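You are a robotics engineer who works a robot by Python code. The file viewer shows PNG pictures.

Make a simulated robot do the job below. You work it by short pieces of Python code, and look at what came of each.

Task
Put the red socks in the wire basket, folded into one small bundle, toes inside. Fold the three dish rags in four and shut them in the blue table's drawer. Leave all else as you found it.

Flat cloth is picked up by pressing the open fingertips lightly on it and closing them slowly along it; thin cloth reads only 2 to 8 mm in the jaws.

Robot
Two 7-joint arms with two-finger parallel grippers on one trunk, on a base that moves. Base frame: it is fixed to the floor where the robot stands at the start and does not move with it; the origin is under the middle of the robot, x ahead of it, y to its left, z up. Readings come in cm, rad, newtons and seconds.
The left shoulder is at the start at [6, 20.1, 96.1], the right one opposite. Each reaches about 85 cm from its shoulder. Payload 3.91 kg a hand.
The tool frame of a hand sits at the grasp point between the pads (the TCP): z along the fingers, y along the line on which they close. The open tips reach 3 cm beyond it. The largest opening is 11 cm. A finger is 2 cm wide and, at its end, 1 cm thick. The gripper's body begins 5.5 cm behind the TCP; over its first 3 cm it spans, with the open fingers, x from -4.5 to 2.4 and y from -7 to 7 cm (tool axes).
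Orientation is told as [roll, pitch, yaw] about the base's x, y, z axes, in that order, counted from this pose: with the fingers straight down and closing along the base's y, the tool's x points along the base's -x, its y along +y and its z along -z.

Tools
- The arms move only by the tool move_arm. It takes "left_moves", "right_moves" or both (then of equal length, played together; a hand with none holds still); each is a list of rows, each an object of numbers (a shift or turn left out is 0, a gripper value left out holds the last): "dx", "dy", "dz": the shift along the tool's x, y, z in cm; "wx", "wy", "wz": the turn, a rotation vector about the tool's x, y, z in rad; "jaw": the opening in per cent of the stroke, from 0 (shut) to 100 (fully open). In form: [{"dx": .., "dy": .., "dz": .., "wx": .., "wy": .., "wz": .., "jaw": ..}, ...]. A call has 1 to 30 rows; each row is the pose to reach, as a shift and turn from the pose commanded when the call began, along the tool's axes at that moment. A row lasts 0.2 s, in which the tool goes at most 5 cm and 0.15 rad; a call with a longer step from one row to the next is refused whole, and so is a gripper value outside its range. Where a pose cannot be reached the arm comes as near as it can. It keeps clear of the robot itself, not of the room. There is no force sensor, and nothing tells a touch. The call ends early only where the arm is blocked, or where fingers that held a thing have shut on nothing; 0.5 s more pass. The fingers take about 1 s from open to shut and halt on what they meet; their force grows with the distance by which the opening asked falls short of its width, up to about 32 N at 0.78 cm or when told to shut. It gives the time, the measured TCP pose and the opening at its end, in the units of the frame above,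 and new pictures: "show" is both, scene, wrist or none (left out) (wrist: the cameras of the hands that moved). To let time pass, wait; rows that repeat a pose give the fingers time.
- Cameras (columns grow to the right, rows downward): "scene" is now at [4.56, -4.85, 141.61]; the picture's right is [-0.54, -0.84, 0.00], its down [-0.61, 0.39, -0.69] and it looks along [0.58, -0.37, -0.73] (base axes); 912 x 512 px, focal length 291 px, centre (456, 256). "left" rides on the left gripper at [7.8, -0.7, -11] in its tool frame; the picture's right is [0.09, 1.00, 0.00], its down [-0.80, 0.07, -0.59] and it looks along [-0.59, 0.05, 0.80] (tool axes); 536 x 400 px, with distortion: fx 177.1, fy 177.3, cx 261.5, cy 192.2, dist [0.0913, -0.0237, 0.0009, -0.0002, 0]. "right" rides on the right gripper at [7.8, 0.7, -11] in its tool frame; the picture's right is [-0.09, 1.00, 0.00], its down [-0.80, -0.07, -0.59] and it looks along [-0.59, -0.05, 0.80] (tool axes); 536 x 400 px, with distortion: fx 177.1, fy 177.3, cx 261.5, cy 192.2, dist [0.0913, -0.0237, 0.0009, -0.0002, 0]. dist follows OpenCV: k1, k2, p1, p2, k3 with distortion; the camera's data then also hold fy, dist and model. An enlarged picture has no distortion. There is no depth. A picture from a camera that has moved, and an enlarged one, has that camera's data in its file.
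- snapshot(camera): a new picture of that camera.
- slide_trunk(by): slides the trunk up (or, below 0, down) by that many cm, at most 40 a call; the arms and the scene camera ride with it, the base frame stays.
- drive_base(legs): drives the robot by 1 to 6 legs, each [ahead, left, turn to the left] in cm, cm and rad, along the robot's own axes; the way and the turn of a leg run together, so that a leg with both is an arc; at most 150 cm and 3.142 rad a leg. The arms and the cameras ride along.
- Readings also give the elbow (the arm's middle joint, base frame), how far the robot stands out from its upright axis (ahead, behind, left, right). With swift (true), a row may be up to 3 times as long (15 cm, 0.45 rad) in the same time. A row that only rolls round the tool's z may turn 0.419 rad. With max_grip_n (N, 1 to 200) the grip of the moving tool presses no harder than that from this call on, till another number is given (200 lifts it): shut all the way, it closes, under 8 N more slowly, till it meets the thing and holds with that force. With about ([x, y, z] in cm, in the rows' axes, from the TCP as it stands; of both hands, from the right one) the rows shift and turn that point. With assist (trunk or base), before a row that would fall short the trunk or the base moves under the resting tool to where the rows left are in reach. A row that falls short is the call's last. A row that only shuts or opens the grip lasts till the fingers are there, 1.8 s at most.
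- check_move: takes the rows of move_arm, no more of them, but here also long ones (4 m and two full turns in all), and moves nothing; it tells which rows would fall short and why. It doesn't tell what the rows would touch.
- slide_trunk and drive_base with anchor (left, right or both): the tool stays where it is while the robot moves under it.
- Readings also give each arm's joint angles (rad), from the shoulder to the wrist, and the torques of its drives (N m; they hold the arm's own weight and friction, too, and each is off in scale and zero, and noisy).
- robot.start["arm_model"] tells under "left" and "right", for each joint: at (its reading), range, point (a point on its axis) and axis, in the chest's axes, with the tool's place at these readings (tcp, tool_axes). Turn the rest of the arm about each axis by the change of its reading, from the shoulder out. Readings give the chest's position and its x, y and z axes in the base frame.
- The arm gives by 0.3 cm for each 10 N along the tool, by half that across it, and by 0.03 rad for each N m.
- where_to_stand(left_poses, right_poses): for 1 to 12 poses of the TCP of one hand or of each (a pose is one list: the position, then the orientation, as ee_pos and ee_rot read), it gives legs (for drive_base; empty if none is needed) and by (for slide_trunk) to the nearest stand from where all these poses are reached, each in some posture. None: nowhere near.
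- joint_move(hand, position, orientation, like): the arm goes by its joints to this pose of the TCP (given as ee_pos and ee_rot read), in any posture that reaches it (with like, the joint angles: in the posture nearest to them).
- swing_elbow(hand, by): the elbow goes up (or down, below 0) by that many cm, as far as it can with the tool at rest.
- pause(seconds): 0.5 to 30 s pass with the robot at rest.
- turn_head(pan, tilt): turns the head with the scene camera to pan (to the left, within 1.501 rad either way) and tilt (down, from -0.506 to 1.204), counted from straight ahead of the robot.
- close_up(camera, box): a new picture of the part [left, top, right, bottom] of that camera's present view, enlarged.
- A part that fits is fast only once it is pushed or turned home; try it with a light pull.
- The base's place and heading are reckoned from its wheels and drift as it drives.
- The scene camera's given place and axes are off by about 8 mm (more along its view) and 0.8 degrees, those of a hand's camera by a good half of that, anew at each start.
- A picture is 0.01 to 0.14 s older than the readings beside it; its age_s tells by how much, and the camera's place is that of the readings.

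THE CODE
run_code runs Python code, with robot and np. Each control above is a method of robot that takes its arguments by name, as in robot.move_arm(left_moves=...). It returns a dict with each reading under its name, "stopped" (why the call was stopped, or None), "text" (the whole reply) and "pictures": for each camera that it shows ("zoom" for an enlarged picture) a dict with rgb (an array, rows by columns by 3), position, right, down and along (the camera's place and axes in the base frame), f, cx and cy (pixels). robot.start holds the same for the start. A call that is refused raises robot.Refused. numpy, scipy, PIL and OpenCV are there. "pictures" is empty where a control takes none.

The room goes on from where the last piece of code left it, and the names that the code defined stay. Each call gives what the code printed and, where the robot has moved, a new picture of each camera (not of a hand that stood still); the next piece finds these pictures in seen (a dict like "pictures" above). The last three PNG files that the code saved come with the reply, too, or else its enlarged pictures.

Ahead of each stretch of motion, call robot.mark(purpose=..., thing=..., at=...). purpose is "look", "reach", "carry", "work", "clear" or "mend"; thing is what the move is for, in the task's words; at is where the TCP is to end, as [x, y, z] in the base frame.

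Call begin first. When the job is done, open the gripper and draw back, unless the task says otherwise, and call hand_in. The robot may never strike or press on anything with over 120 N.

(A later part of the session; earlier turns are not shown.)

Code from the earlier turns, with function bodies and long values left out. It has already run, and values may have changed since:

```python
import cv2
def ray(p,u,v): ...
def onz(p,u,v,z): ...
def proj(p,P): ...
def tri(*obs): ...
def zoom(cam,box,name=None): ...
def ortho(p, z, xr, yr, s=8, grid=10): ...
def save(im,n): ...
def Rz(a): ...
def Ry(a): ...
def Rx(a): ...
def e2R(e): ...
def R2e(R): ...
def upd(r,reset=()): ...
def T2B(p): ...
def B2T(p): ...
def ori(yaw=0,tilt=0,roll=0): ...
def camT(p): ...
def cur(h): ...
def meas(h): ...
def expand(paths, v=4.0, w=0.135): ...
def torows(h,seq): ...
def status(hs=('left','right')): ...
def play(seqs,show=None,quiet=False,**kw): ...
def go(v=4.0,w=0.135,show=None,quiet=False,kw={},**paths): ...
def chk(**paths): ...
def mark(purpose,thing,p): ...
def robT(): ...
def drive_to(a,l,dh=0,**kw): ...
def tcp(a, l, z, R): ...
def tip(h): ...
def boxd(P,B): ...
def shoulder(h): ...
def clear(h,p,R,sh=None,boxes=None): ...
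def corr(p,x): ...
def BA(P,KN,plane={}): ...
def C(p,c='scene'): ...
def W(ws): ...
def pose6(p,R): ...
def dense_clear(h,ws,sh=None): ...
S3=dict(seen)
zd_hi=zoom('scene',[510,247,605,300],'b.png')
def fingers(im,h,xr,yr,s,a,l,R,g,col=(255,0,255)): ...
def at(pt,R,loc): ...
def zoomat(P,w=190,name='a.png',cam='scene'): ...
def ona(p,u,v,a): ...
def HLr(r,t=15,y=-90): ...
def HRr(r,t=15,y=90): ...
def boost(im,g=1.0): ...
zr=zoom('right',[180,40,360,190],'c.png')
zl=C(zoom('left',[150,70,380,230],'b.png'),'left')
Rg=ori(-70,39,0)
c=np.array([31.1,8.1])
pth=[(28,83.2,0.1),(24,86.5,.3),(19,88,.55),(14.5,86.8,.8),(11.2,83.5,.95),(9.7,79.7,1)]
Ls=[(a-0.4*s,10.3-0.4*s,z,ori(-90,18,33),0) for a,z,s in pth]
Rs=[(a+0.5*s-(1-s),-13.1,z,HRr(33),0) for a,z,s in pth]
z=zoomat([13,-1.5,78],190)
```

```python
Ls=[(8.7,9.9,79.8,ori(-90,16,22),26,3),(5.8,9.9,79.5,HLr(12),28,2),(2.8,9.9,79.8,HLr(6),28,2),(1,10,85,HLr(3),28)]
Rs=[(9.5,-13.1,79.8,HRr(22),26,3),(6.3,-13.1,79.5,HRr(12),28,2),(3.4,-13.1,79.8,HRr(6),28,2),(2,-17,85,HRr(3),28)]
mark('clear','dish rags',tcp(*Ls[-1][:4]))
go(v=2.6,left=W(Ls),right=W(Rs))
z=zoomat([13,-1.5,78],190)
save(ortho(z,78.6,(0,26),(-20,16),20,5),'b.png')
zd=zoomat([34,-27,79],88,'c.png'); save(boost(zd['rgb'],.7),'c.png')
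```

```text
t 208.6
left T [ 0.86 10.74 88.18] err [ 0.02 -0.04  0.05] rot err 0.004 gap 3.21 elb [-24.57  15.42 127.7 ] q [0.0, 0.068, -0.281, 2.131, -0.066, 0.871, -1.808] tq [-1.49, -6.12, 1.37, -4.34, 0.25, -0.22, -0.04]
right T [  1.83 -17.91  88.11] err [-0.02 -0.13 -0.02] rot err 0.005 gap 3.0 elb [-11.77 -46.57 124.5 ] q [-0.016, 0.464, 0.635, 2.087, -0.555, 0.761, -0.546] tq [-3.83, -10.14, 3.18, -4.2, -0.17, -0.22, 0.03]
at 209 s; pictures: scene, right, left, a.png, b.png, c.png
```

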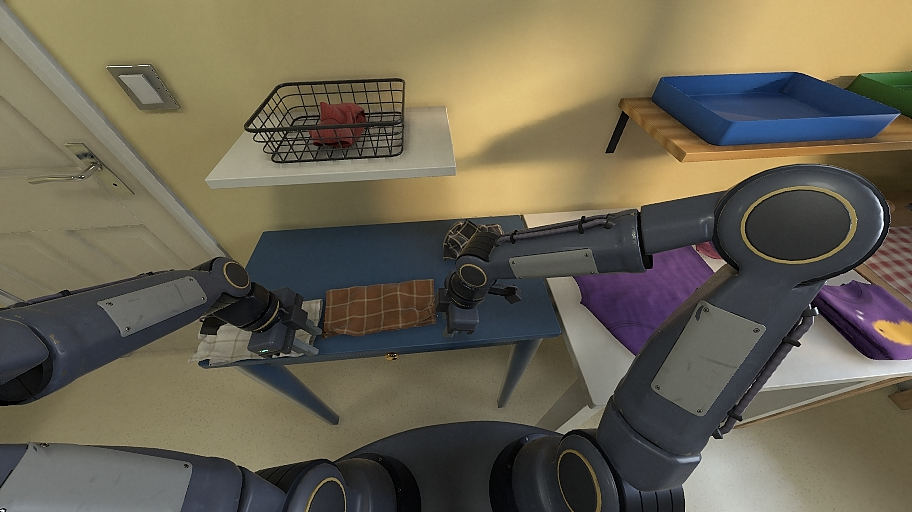

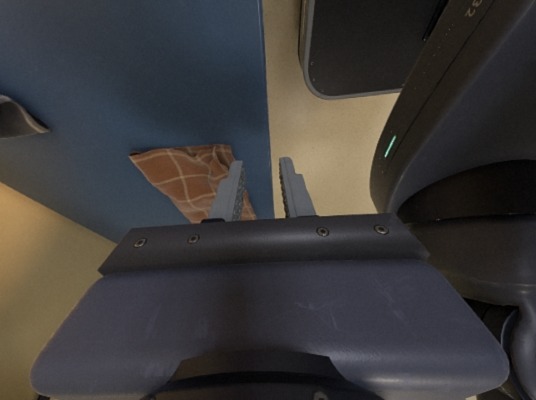

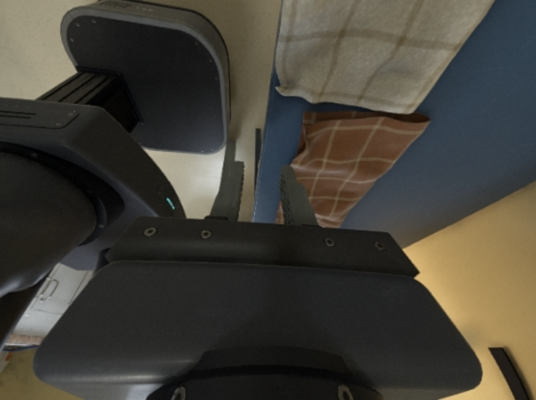

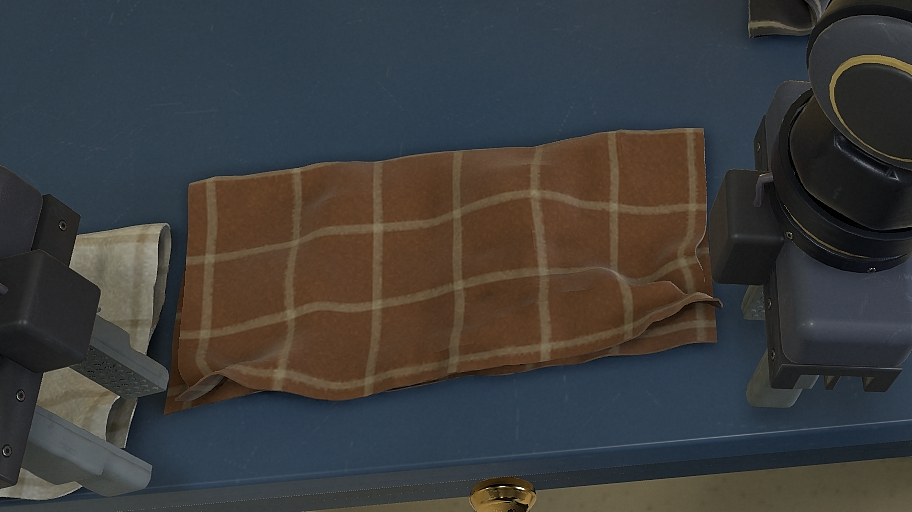

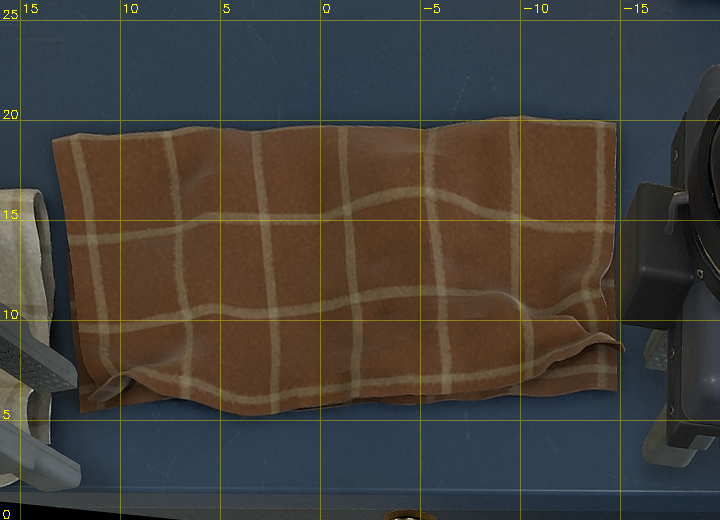

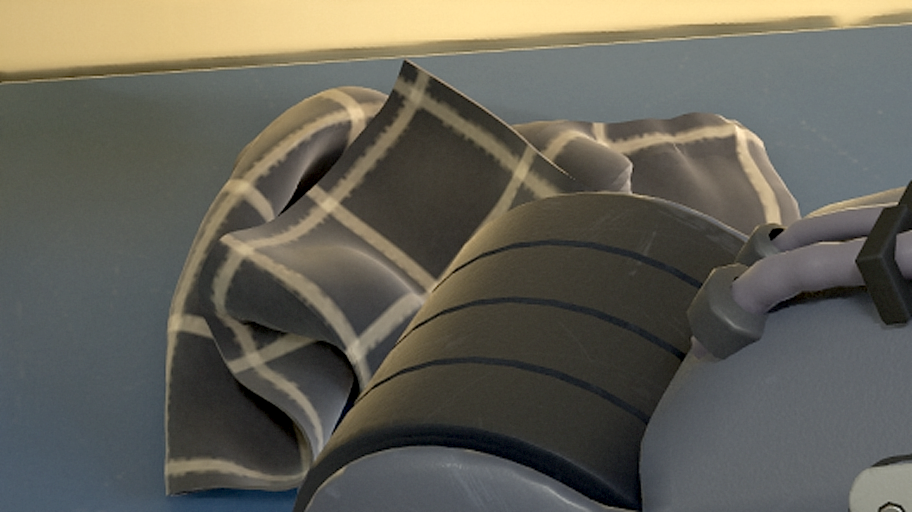

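```python
h=C(zd_hi)
for n,a,b in[('Q1',(405,60),(389,75)),('Q1x',(413,92),(399,101)),('Q2',(167,493),(232,432)),('Q2x',(170,465),(231,409)),('k1',(326,200),(328,190)),('k2',(243,250),(288,236)),('kR',(527,170),(505,163)),('left1',(172,325),(224,292))]:
    print(n,tri((zd,*a),(h,*b)))
save(ortho(zd,81,(22,46),(-40,-14),22,2),'a.png')
s=C(S3['scene']); print('bracket', onz(C(seen['scene']),456,168,112.6))
```

```text
Q1 (array([ 38.49, -25.8 ,  82.8 ]), [0.09, 0.09])
Q1x (array([ 37.47, -25.92,  82.48]), [0.08, 0.08])
Q2 (array([ 27.  , -17.81,  77.63]), [0.11, 0.11])
Q2x (array([ 27.83, -17.96,  77.85]), [0.11, 0.11])
k1 (array([ 35.31, -23.12,  80.4 ]), [0.14, 0.14])
k2 (array([ 32.36, -20.5 ,  81.64]), [0.07, 0.07])
kR (array([ 34.36, -28.88,  82.14]), [0.04, 0.04])
left1 (array([ 31.59, -18.36,  79.63]), [0.07, 0.07])
bracket [ 19.01 -21.12 112.6 ]
at 209 s; pictures: a.png
```

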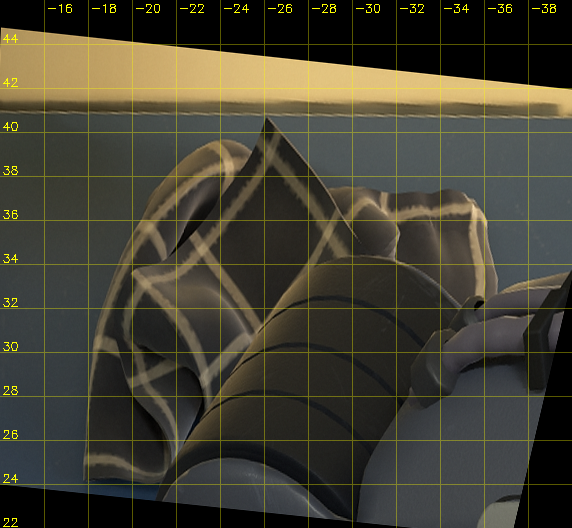

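```python
RLq=ori(-75,33); RRq=ori(3,33,13)
cL=np.array([27.9,-19.1])
Ls=[(10,0,85,ori(-82,24,8),30),(20,-12,82.5,ori(-78,32,8),28),(26.8,-17.5,80.6,RLq,28)]
Rs=[(14,-27,88,ori(50,25,5),40),(26,-28,87,ori(15,32,12),48),(35.5,-26.3,85.2,RRq,48)]
print(dense_clear('left',Ls),dense_clear('right',Rs)); chk(left=W(Ls),right=W(Rs))
assert min(dense_clear('left',Ls)[1],dense_clear('right',Rs)[1])>0.5
mark('reach','dish rags',tcp(*cL,77.9,RLq))
go(v=4,left=W(Ls),right=W(Rs))
zl=C(zoom('left',[180,80,360,215]),'left');zr=C(zoom('right',[170,70,360,215]),'right')
save(boost(zl['rgb'],.7),'a.png');save(boost(zr['rgb'],.7),'b.png')
save(boost(fingers(ortho(zl,78.2,(21,35),(-26,-12),34,2),'r',(21,35),(-26,-12),34,*cL,RLq,3.0),.7),'c.png')
```

```text
(np.float64(51.4), -0.1) (np.float64(51.2), 6.4)
every row is in reach
Traceback (most recent call last):
  File "code76", line 7, in <module>
    assert min(dense_clear('left',Ls)[1],dense_clear('right',Rs)[1])>0.5
           ^^^^^^^^^^^^^^^^^^^^^^^^^^^^^^^^^^^^^^^^^^^^^^^^^^^^^^^^^^^^^
AssertionError
at 209 s; pictures: scene
```

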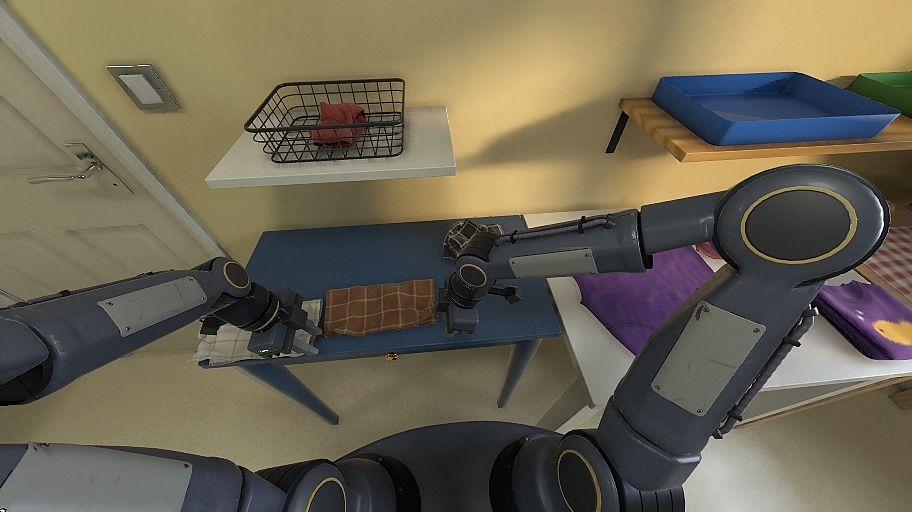

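```python
RLq=ori(-72,37)
Ls=[(10,0,85,ori(-80,26,8),30),(20,-12,82.3,ori(-75,35,8),28),(26.8,-17.5,80.4,RLq,28)]
print(dense_clear('left',Ls),dense_clear('right',Rs)); chk(left=W(Ls),right=W(Rs))
assert min(dense_clear('left',Ls)[1],dense_clear('right',Rs)[1])>0.5
mark('reach','dish rags',tcp(*cL,77.9,RLq))
go(v=4,left=W(Ls),right=W(Rs))
zl=C(zoom('left',[180,80,360,215]),'left');zr=C(zoom('right',[170,70,360,215]),'right')
save(boost(zl['rgb'],.7),'a.png');save(boost(zr['rgb'],.7),'b.png')
save(boost(fingers(ortho(zl,78.2,(21,35),(-26,-12),34,2),'r',(21,35),(-26,-12),34,*cL,RLq,3.0),.7),'c.png')
```

```text
(np.float64(50.1), 0.9) (np.float64(51.2), 6.4)
every row is in reach
t 212.6
left T [ 26.27 -15.82  83.41] err [ 0.03 -0.04  0.07] rot err 0.005 gap 3.21 elb [ -1.22   5.78 118.  ] q [-0.222, 0.887, -0.07, 1.396, 0.459, 0.668, -1.442] tq [-5.36, -16.5, 2.41, -5.33, 0.41, -0.2, 0.0]
right T [ 33.98 -27.16  88.09] err [ 0.03 -0.11 -0.05] rot err 0.003 gap 5.32 elb [ -2.82 -42.85 118.9 ] q [-0.073, 0.796, 0.108, 1.342, -0.393, 0.496, 0.202] tq [-6.04, -17.18, 2.87, -5.67, -0.09, -0.54, 0.02]
at 213 s; pictures: scene, right, left, a.png, b.png, c.png
```

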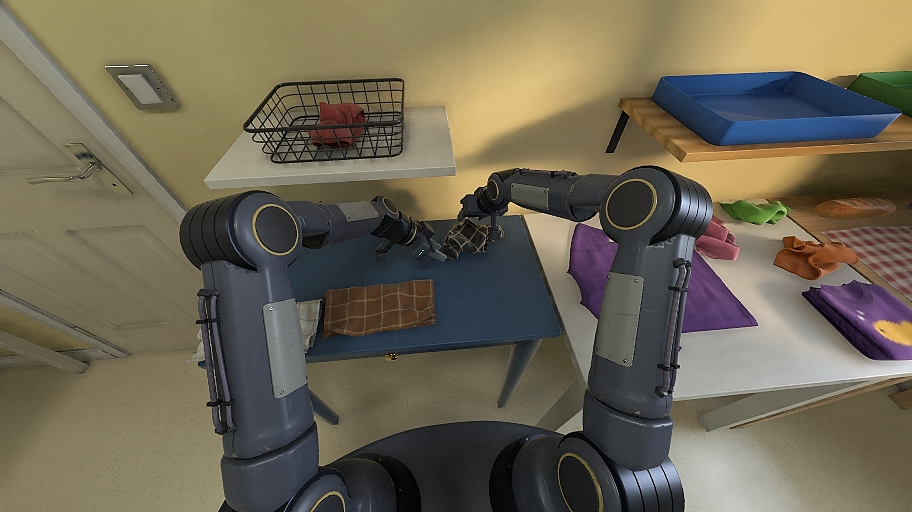

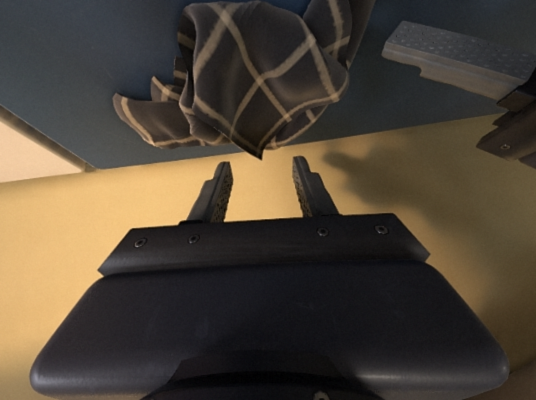

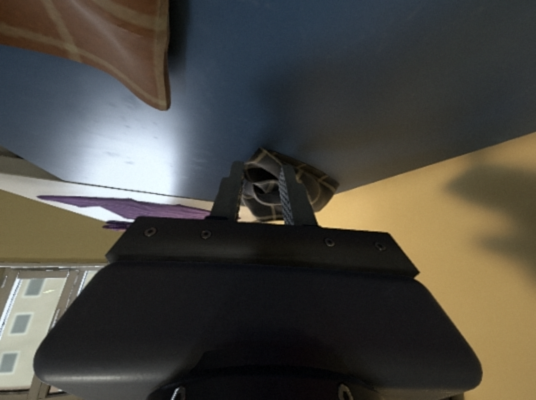

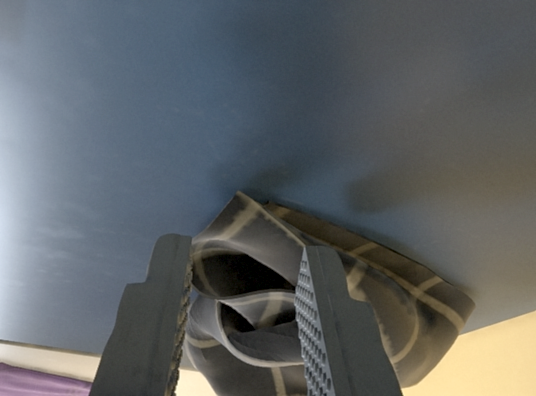

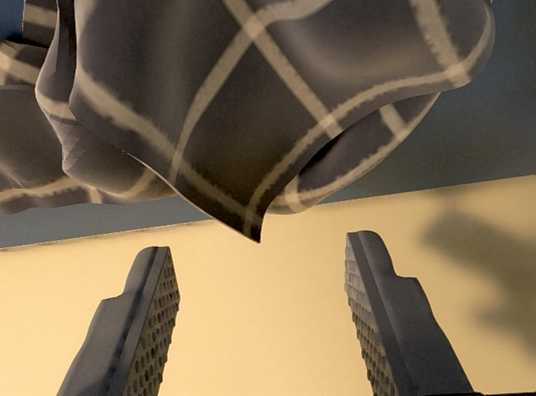

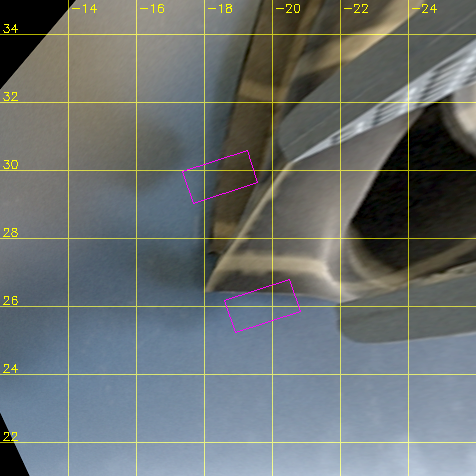

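```python
Q1,e=tri((zr,261,243),(zd,405,60),(h,389,75)); print(Q1,e)
print('stripe x',tri((zr,256,205),(zd,413,92)),'kR',tri((zr,176,168),(zd,527,170)),'k1',tri((zr,331,128),(zd,326,200)),'roll',tri((zr,290,200),(zd,357,113)))
p,R=meas('right'); print('in tool',(Q1-p)@R)
```

```text
[ 37.94 -25.58  83.38] [0.07, 0.19, 0.13]
stripe x (array([ 36.73, -25.77,  82.88]), [0.29, 0.29]) kR (array([ 32.6 , -28.54,  83.87]), [0.07, 0.07]) k1 (array([ 34.3 , -23.07,  81.61]), [0.05, 0.05]) roll (array([ 36.95, -24.25,  82.39]), [0.0, 0.0])
in tool [-0.81 -0.05  6.3 ]
at 213 s; pictures: none, as the robot has not moved
```

```python
RRq=ori(3,27,38); M=np.array([37.2,-25.7,83.05]); pq=M+0.75*RRq[:,2]-3*RRq[:,2]
print(RRq[:,2],clear('right',pq,RRq))
mark('reach','dish rags',pq)
go(v=2.5,right=[(pq-2.2*RRq[:,2],RRq,30)])
zr=C(zoom('right',[190,95,340,205]),'right'); im=boost(zr['rgb'],.7)
for y in(-1.65,1.65):
    q=proj(zr,[pq+RRq@[x,y,zz] for x,zz in((1,1),(1,3),(-1,3),(-1,1))]); cv2.polylines(im,[q.astype(np.int32)],True,(255,0,255),1)
cv2.circle(im,tuple(proj(zr,M)[0].astype(int)),3,(0,255,0),1)
save(im,'b.png')
z=zoomat(M,60,'a.png'); save(boost(z['rgb'],.7),'a.png')
```

```text
[ 0.33  0.63 -0.7 ] (np.float64(56.8), 13.3)
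t 213.8
right T [ 35.73 -28.71  86.13] err [-0.02 -0.19 -0.04] rot err 0.004 gap 3.27 elb [  0.3  -51.13 109.51] q [0.326, 1.019, 0.571, 1.061, -0.119, 0.808, -0.295] tq [-6.2, -19.33, 4.86, -3.83, 0.45, -0.33, -0.03]
at 214 s; pictures: scene, right, b.png, a.png
```

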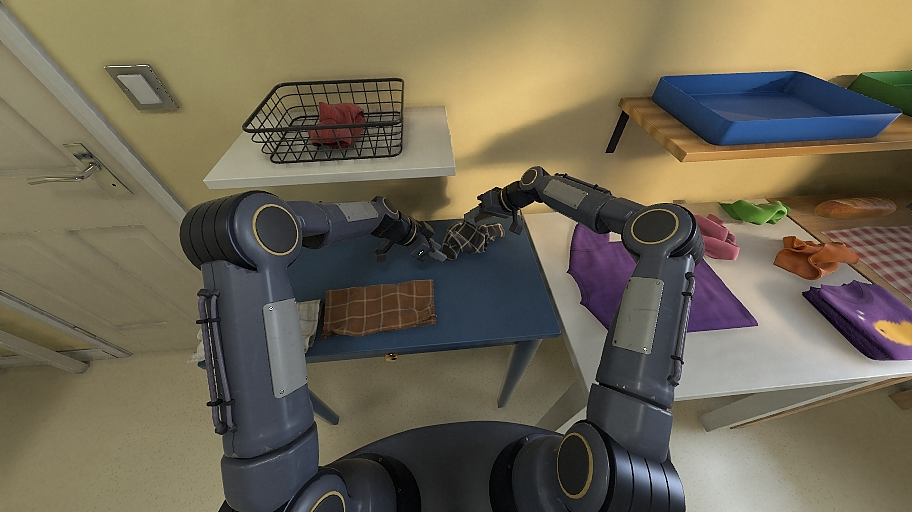

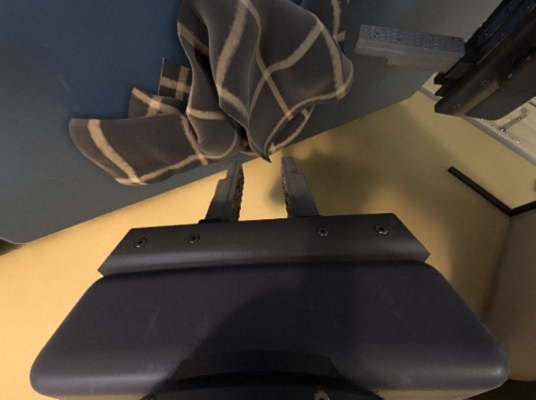

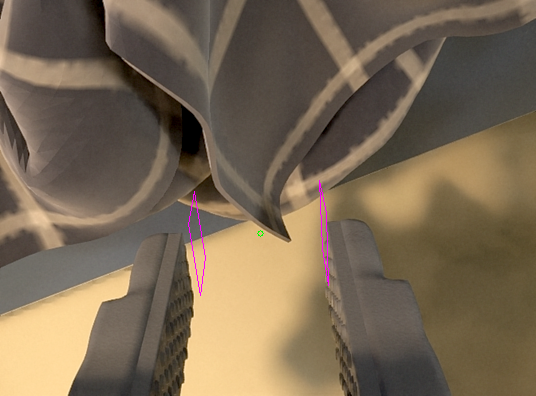

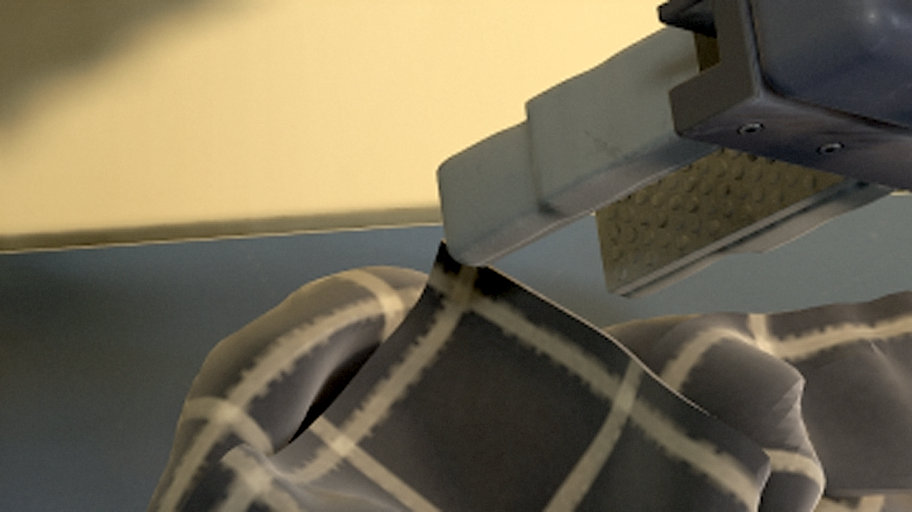

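```python
pq2=pq+0.55*RRq[:,0]+0.05*RRq[:,1]
go(v=1.5,right=[(pq2,RRq,30,2)],quiet=True)
zr=C(zoom('right',[190,95,340,205]),'right'); save(boost(zr['rgb'],.7),'a.png')
go(right=[(pq2+0.15*RRq[:,2],RRq,0,5),(pq2+0.17*RRq[:,2],RRq,0,2)])
zr=C(zoom('right',[190,95,340,205]),'right'); save(boost(zr['rgb'],.7),'b.png')
z=zoomat(M,60,'c.png'); save(boost(z['rgb'],.7),'c.png')
```

```text
t 217.0
right T [ 35.97 -27.17  84.17] err [-0.05 -0.17 -0.12] rot err 0.004 gap 0.19 elb [  1.17 -50.48 108.5 ] q [0.307, 1.061, 0.56, 1.061, -0.126, 0.766, -0.3] tq [-6.74, -19.77, 4.93, -3.92, 0.44, -0.25, 0.01]
at 217 s; pictures: scene, right, a.png, b.png, c.png
```

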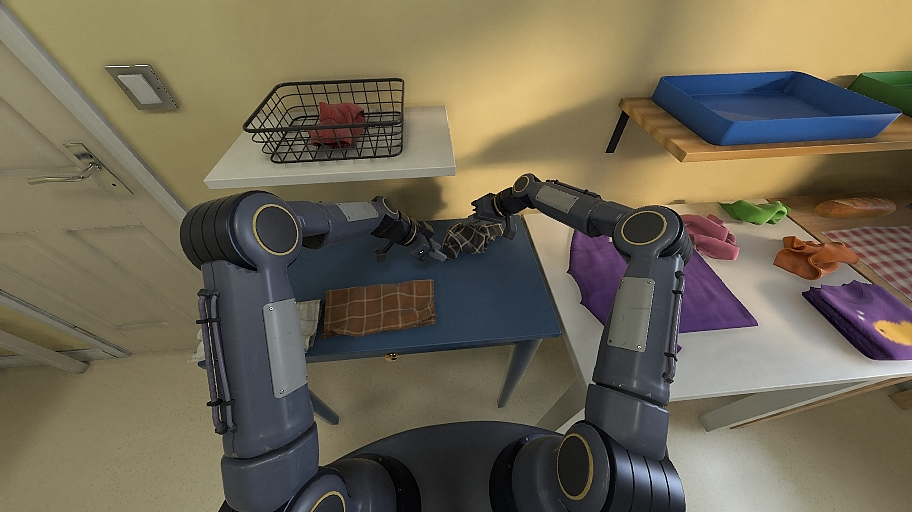

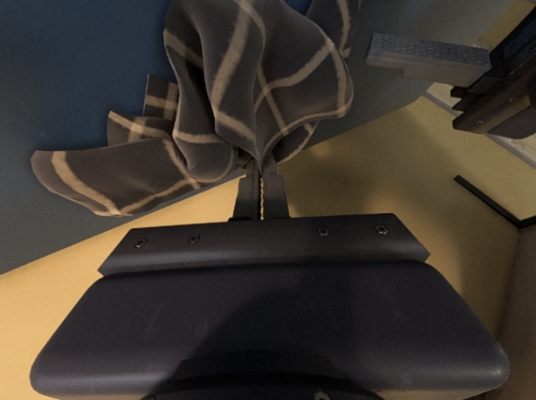

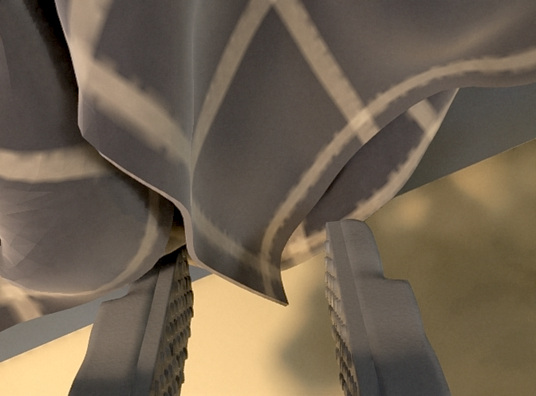

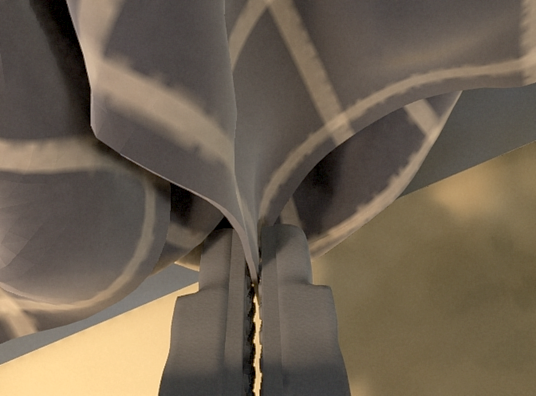

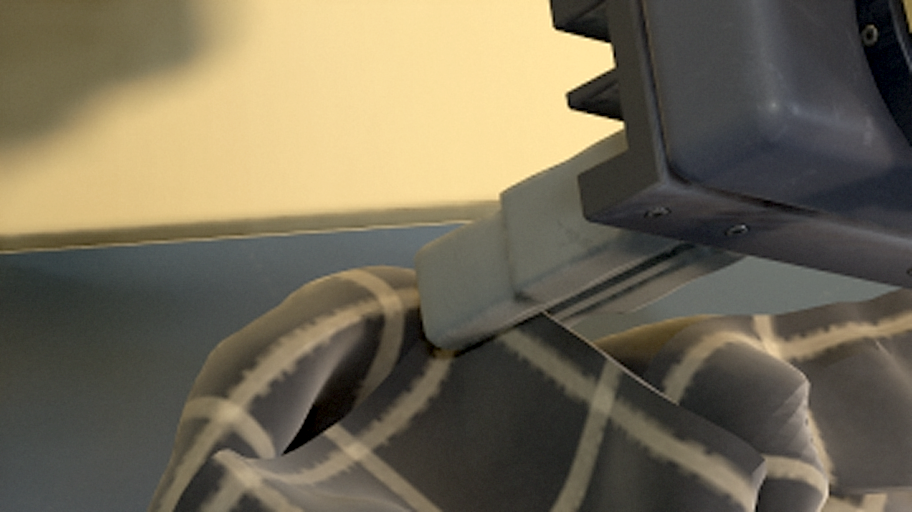

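```python
Rs=[(36,-27.5,86,ori(25,30,30),0),(32,-32,90,ori(55,33,15),0),(26,-37,92,ori(75,35,0),0)]
print(dense_clear('right',Rs)); chk(right=W(Rs))
mark('work','dish rags',tcp(*Rs[-1][:4]))
go(v=3,right=W(Rs))
z=zoomat([28,-28,82],130,'a.png'); save(boost(z['rgb'],.7),'a.png')
zl=C(zoom('left',[170,80,370,225]),'left');zr=C(zoom('right',[130,20,400,220]),'right')
save(boost(zl['rgb'],.7),'b.png');save(boost(zr['rgb'],.7),'c.png')
```

```text
(np.float64(59.4), 13.8)
every row is in reach
t 220.0
right T [ 25.56 -38.81  94.93] err [ 0.01 -0.15 -0.04] rot err 0.004 gap 0.19 elb [ -8.03 -56.75 115.4 ] q [0.583, 0.735, 0.799, 1.213, -0.281, 1.21, -1.23] tq [-5.65, -18.03, 5.01, -4.49, 0.46, -0.06, -0.01]
at 220 s; pictures: scene, right, a.png, b.png, c.png
```

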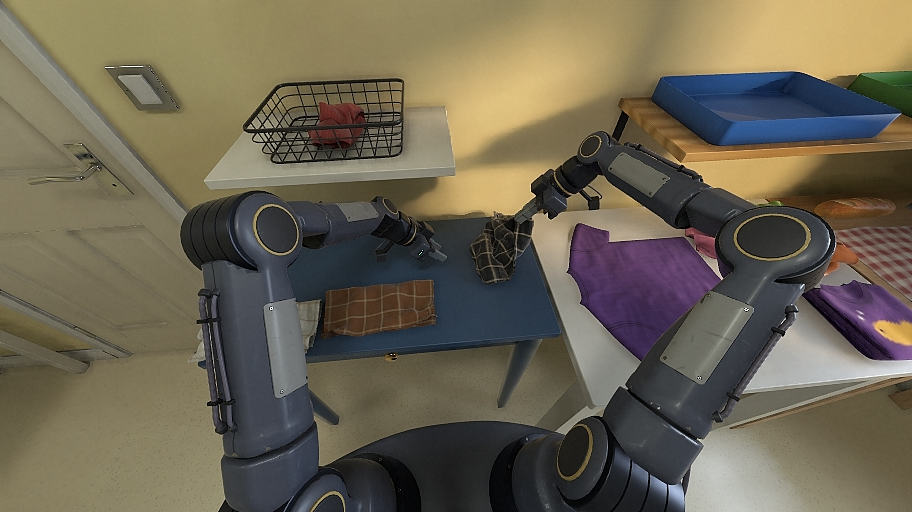

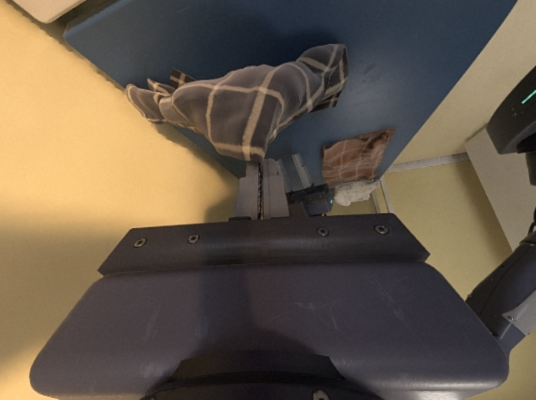

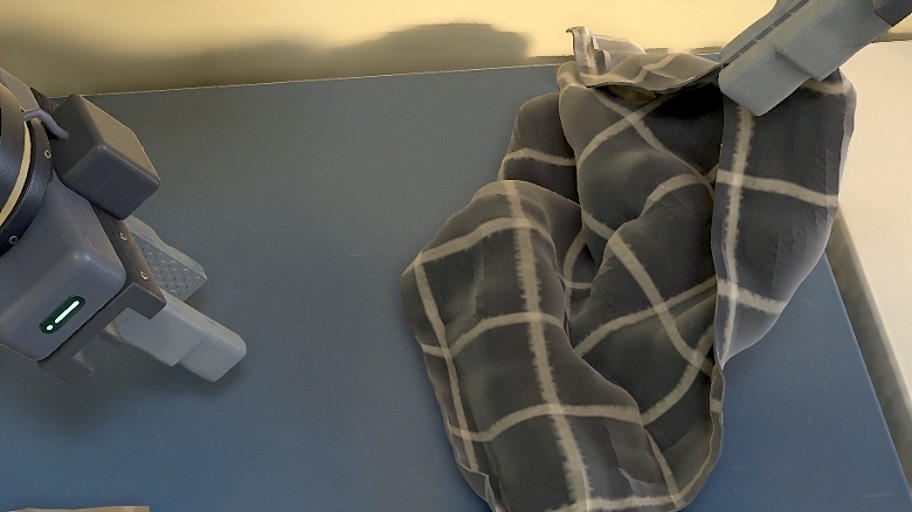

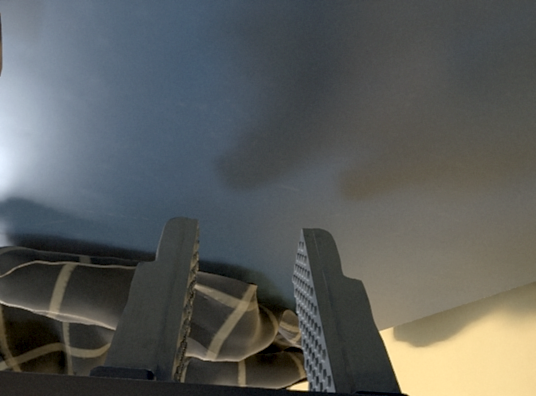

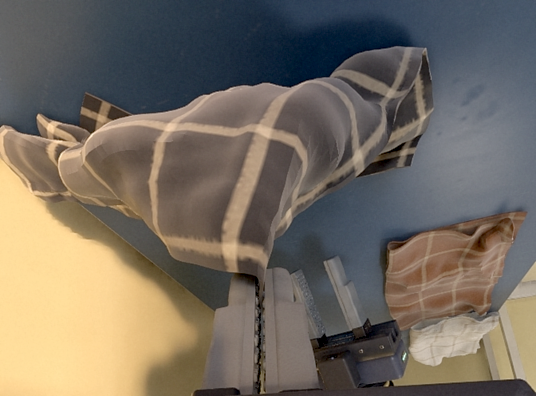

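```python
z=C(zoom('scene',[455,235,545,290])); save(boost(z['rgb'],.7),'a.png')
zr=C(zoom('right',[270,25,370,125]),'right'); save(boost(zr['rgb'],.7),'b.png')
zl=C(zoom('left',[120,150,290,240]),'left'); save(boost(zl['rgb'],.7),'c.png')
```

```text
at 220 s; pictures: a.png, b.png, c.png
```

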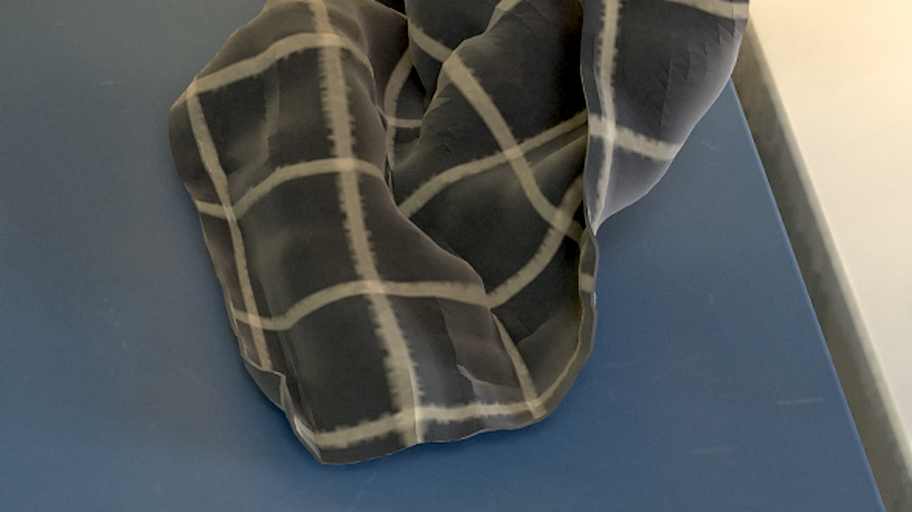

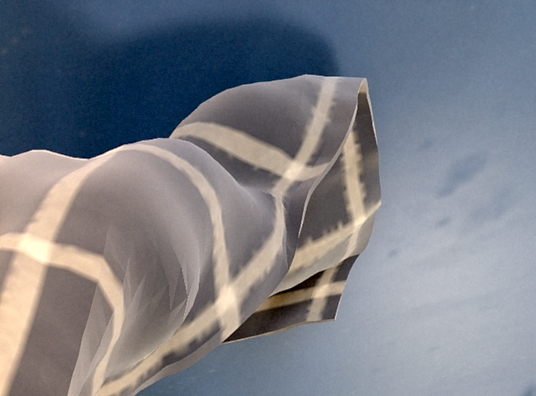

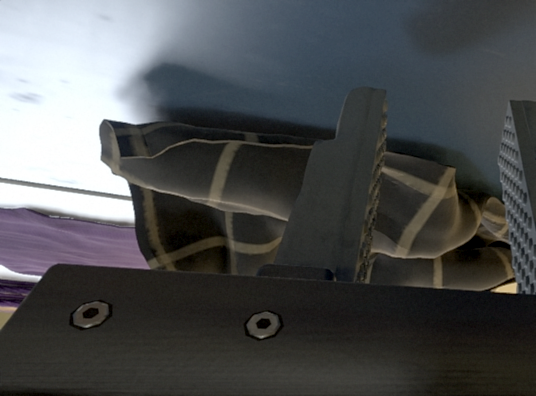

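```python
print('Q2',tri((z,322,463),(zr,335,320)),tri((z,322,463),(zl,105,122)),tri((z,322,463),(zl,103,160)))
print('x6',tri((z,316,441),(zr,322,290)),'x5',tri((z,411,421),(zr,355,226)),'x4',tri((z,536,411),(zr,358,88)))
print('edge5',tri((z,413,446),(zr,380,205)))
print('curl',tri((z,282,375),(zl,125,157)),tri((z,245,362),(zl,125,157)),tri((z,245,362),(zl,135,130)))
print('side',tri((z,237,317),(zl,232,143)),tri((z,237,317),(zl,250,134)),tri((z,172,108),(zl,455,168)))
save(boost(np.hstack([ortho(z,79,(13,33),(-38,-20),24,2),ortho(zr,79,(13,33),(-38,-20),24,2)]),.8),'a.png')
```

```text
Q2 (array([ 16.71, -27.91,  80.04]), [0.97, 0.97]) (array([ 16.6 , -28.56,  78.81]), [0.06, 0.06]) (array([ 16.4 , -28.56,  80.  ]), [0.6, 0.6])
x6 (array([ 17.4 , -28.2 ,  79.36]), [0.45, 0.45]) x5 (array([ 16.89, -30.97,  80.13]), [0.11, 0.11]) x4 (array([ 17.06, -34.74,  79.66]), [0.04, 0.04])
edge5 (array([ 16.19, -30.99,  79.76]), [0.01, 0.01])
curl (array([ 18.01, -27.45,  80.67]), [0.3, 0.3]) (array([ 18.23, -26.39,  81.03]), [0.37, 0.37]) (array([ 18.56, -26.41,  80.16]), [0.65, 0.65])
side (array([ 21.46, -26.77,  79.46]), [0.07, 0.07]) (array([ 22.02, -26.89,  78.86]), [0.0, 0.0]) (array([ 30.59, -26.04,  78.97]), [0.04, 0.04])
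at 220 s; pictures: a.png
```

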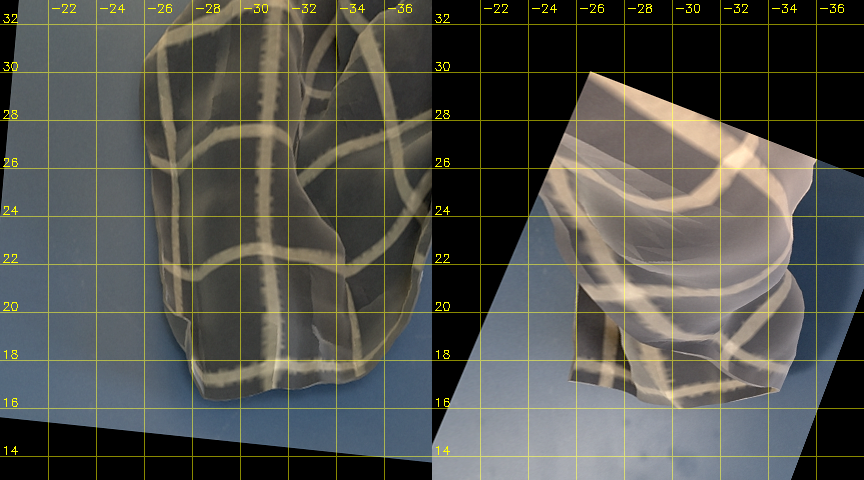

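```python
RLq=ori(10,15,-24); M2=np.array([18.2,-27.7,80.2]); pq=M2+1.1*RLq[:,2]-3*RLq[:,2]
pre=pq-3.2*RLq[:,2]
ws=[(tcp(21,-20,83,ori(-50,28,-4)),ori(-50,28,-4),30),(tcp(18,-24,83.5,ori(-15,18,-16)),ori(-15,18,-16),32),(pre,RLq,32)]
print([clear('left',p,R) for p,R,j in expand({'left':ws},v=2)['left']]); chk(left=ws)
assert min(clear('left',p,R)[1] for p,R,j in expand({'left':ws},v=2)['left'])>0.5
mark('reach','dish rags',pq)
go(v=3,left=ws)
zl=C(zoom('left',[180,85,350,210]),'left'); im=boost(zl['rgb'],.7)
for y in(-1.75,1.75):
    q=proj(zl,[pq+RLq@[x,y,zz] for x,zz in((1,1),(1,3),(-1,3),(-1,1))]); cv2.polylines(im,[q.astype(np.int32)],True,(255,0,255),1)
cv2.circle(im,tuple(proj(zl,M2)[0].astype(int)),3,(0,255,0),1)
save(im,'b.png')
zr=C(zoom('right',[270,25,370,125]),'right'); save(boost(zr['rgb'],.7),'a.png')
```

```text
[(np.float64(48.4), 1.1), (np.float64(47.1), 1.4), (np.float64(45.9), 1.6), (np.float64(45.0), 1.4), (np.float64(45.0), 1.5), (np.float64(45.0), 1.6), (np.float64(45.0), 1.7), (np.float64(45.1), 1.9), (np.float64(45.3), 2.0), (np.float64(44.9), 2.9), (np.float64(44.5), 3.8), (np.float64(44.2), 4.7), (np.float64(43.9), 5.5)]
every row is in reach
t 223.0
left T [ 16.69 -25.91  84.67] err [ 0.04 -0.04 -0.03] rot err 0.002 gap 3.51 elb [-11.8   -9.75 123.2 ] q [-0.972, 0.909, -0.6, 1.665, 0.724, 0.475, 0.086] tq [-3.78, -13.8, -0.99, -5.54, 0.26, -0.4, -0.05]
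at 223 s; pictures: scene, left, b.png, a.png
```

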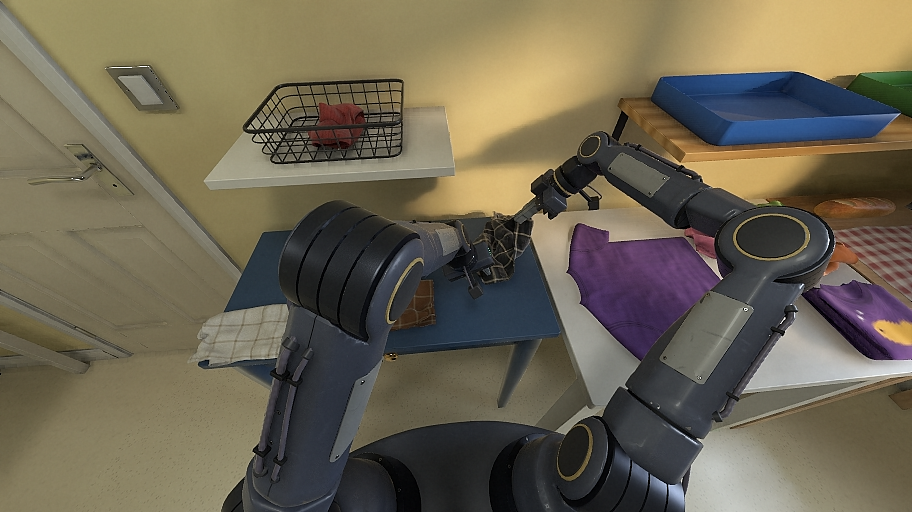

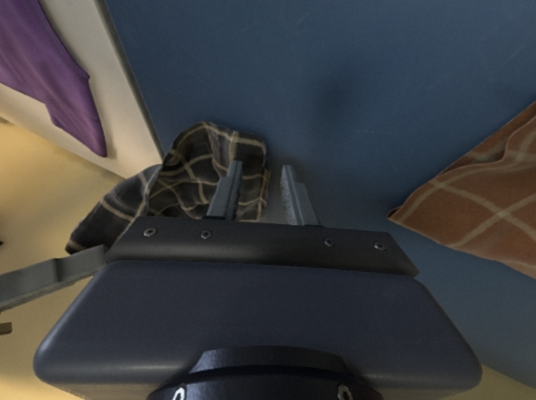

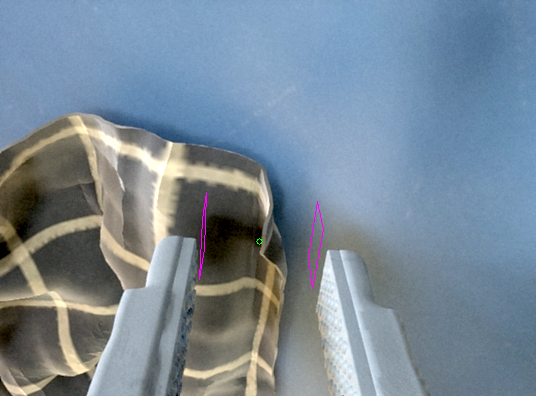

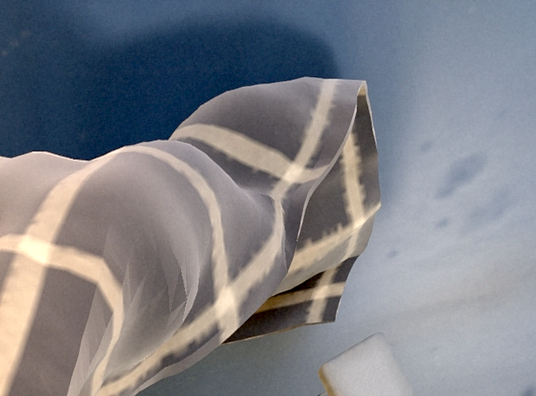

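```python
Q2,e=tri((zl,262,252),(zr,335,321)); print(Q2,e,(Q2-pq)@RLq)
pq2=pq+RLq@[0.15,0.35,-0.15]
go(v=1.6,left=[(pq2,RLq,27,2)],quiet=True)
zl=C(zoom('left',[190,100,340,210]),'left'); save(boost(zl['rgb'],.7),'a.png')
go(left=[(pq2+RLq@[0,-0.1,0.05],RLq,0,5),(pq2+RLq@[0,-0.12,0.05],RLq,0,2)])
zl=C(zoom('left',[190,100,340,210]),'left'); save(boost(zl['rgb'],.7),'b.png')
zr=C(zoom('right',[270,35,370,135]),'right'); save(boost(zr['rgb'],.7),'c.png')
```

```text
[ 17.67 -27.49  80.78] [0.26, 0.26] [ 0.32 -0.01  1.16]
t 226.8
left T [ 17.5  -26.88  81.88] err [ 0.06 -0.09  0.04] rot err 0.004 gap 0.19 elb [ -9.89 -10.69 121.5 ] q [-0.922, 0.979, -0.546, 1.627, 0.747, 0.429, 0.065] tq [-4.66, -13.87, -1.53, -5.05, 0.18, -0.43, 0.04]
at 227 s; pictures: scene, left, a.png, b.png, c.png
```

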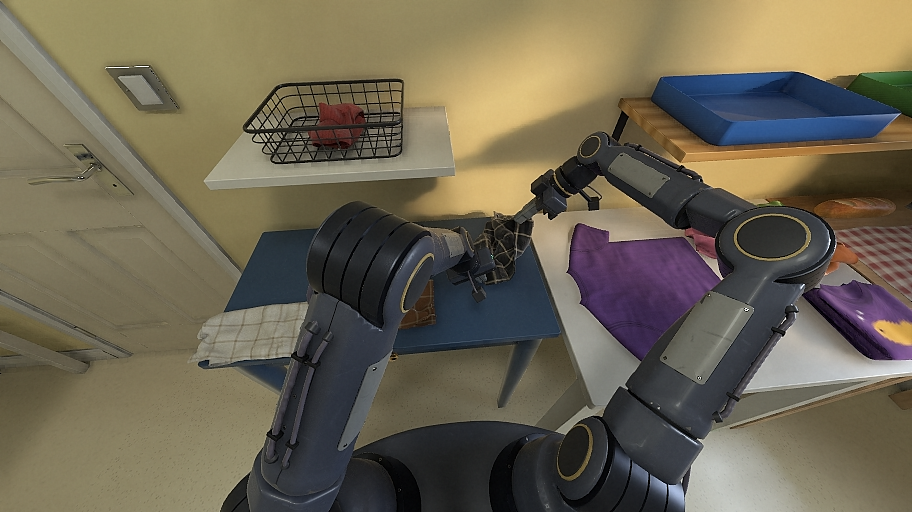

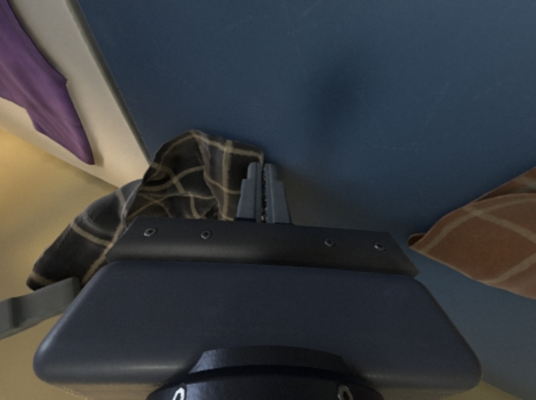

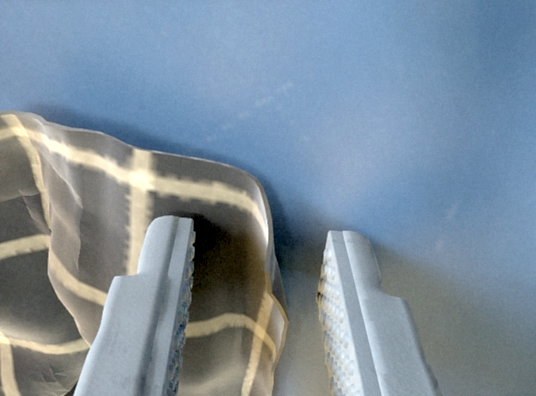

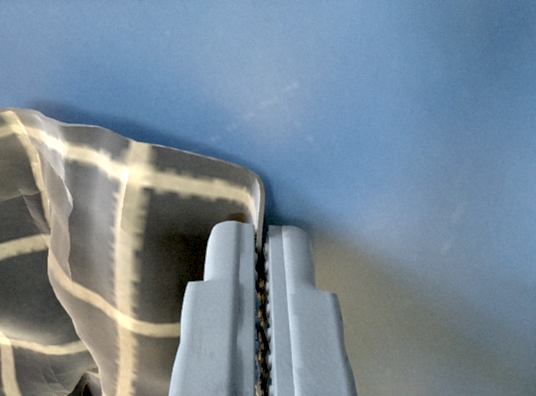

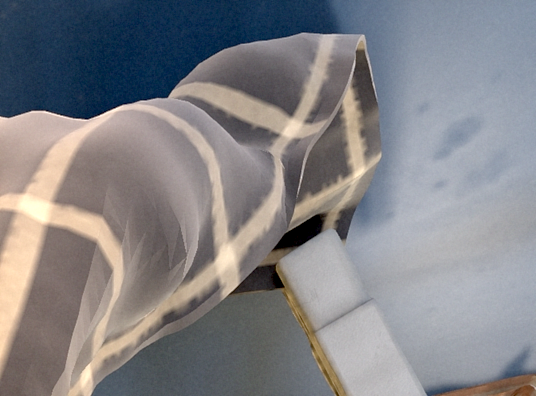

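```python
DL=lambda r,t=28: ori(90,-t,-r); DR=lambda r,t=30: ori(90,t,-r)
Ls=[(15,-26.5,85,ori(30,6,-24),0),(10,-23,95,ori(60,-12,-16),0),(6,-20.5,105,ori(85,-25,-3),0),(4,-19.5,110,DL(0),0)]
Rs=[(21,-39,94,ori(80,33),0),(13,-40.5,99,ori(86,31),0),(7,-40.3,106,DR(0),0),(4,-40,110,DR(0),0)]
print(dense_clear('left',Ls),dense_clear('right',Rs)); chk(left=W(Ls),right=W(Rs))
assert min(dense_clear('left',Ls)[1],dense_clear('right',Rs)[1])>0.5
mark('carry','dish rags',tcp(*Ls[-1][:4]))
go(v=4,left=W(Ls),right=W(Rs))
z=zoomat([4,-30,96],300); save(boost(z['rgb'],.75),'a.png')
zr=zoom('right',[170,20,370,190],'c.png')
```

```text
(np.float64(48.2), 5.1) (np.float64(52.8), 18.0)
every row is in reach
t 230.1
left T [  4.08 -18.17 113.15] err [ 0.08 -0.08  0.08] rot err 0.004 gap 0.19 elb [-26.6   -2.69 129.3 ] q [-1.557, 0.545, -1.388, 1.463, 0.67, 1.543, 1.766] tq [-1.4, -4.32, -1.43, -6.52, 0.67, -0.19, 0.01]
right T [  3.96 -41.59 113.03] err [-0.04 -0.09 -0.02] rot err 0.003 gap 0.19 elb [-26.93 -47.9  127.9 ] q [1.047, -0.002, 0.965, 1.44, 0.175, 1.717, -1.63] tq [-2.83, -8.54, 2.4, -6.16, 0.35, 0.22, -0.01]
at 232 s; pictures: scene, right, left, a.png, c.png
```

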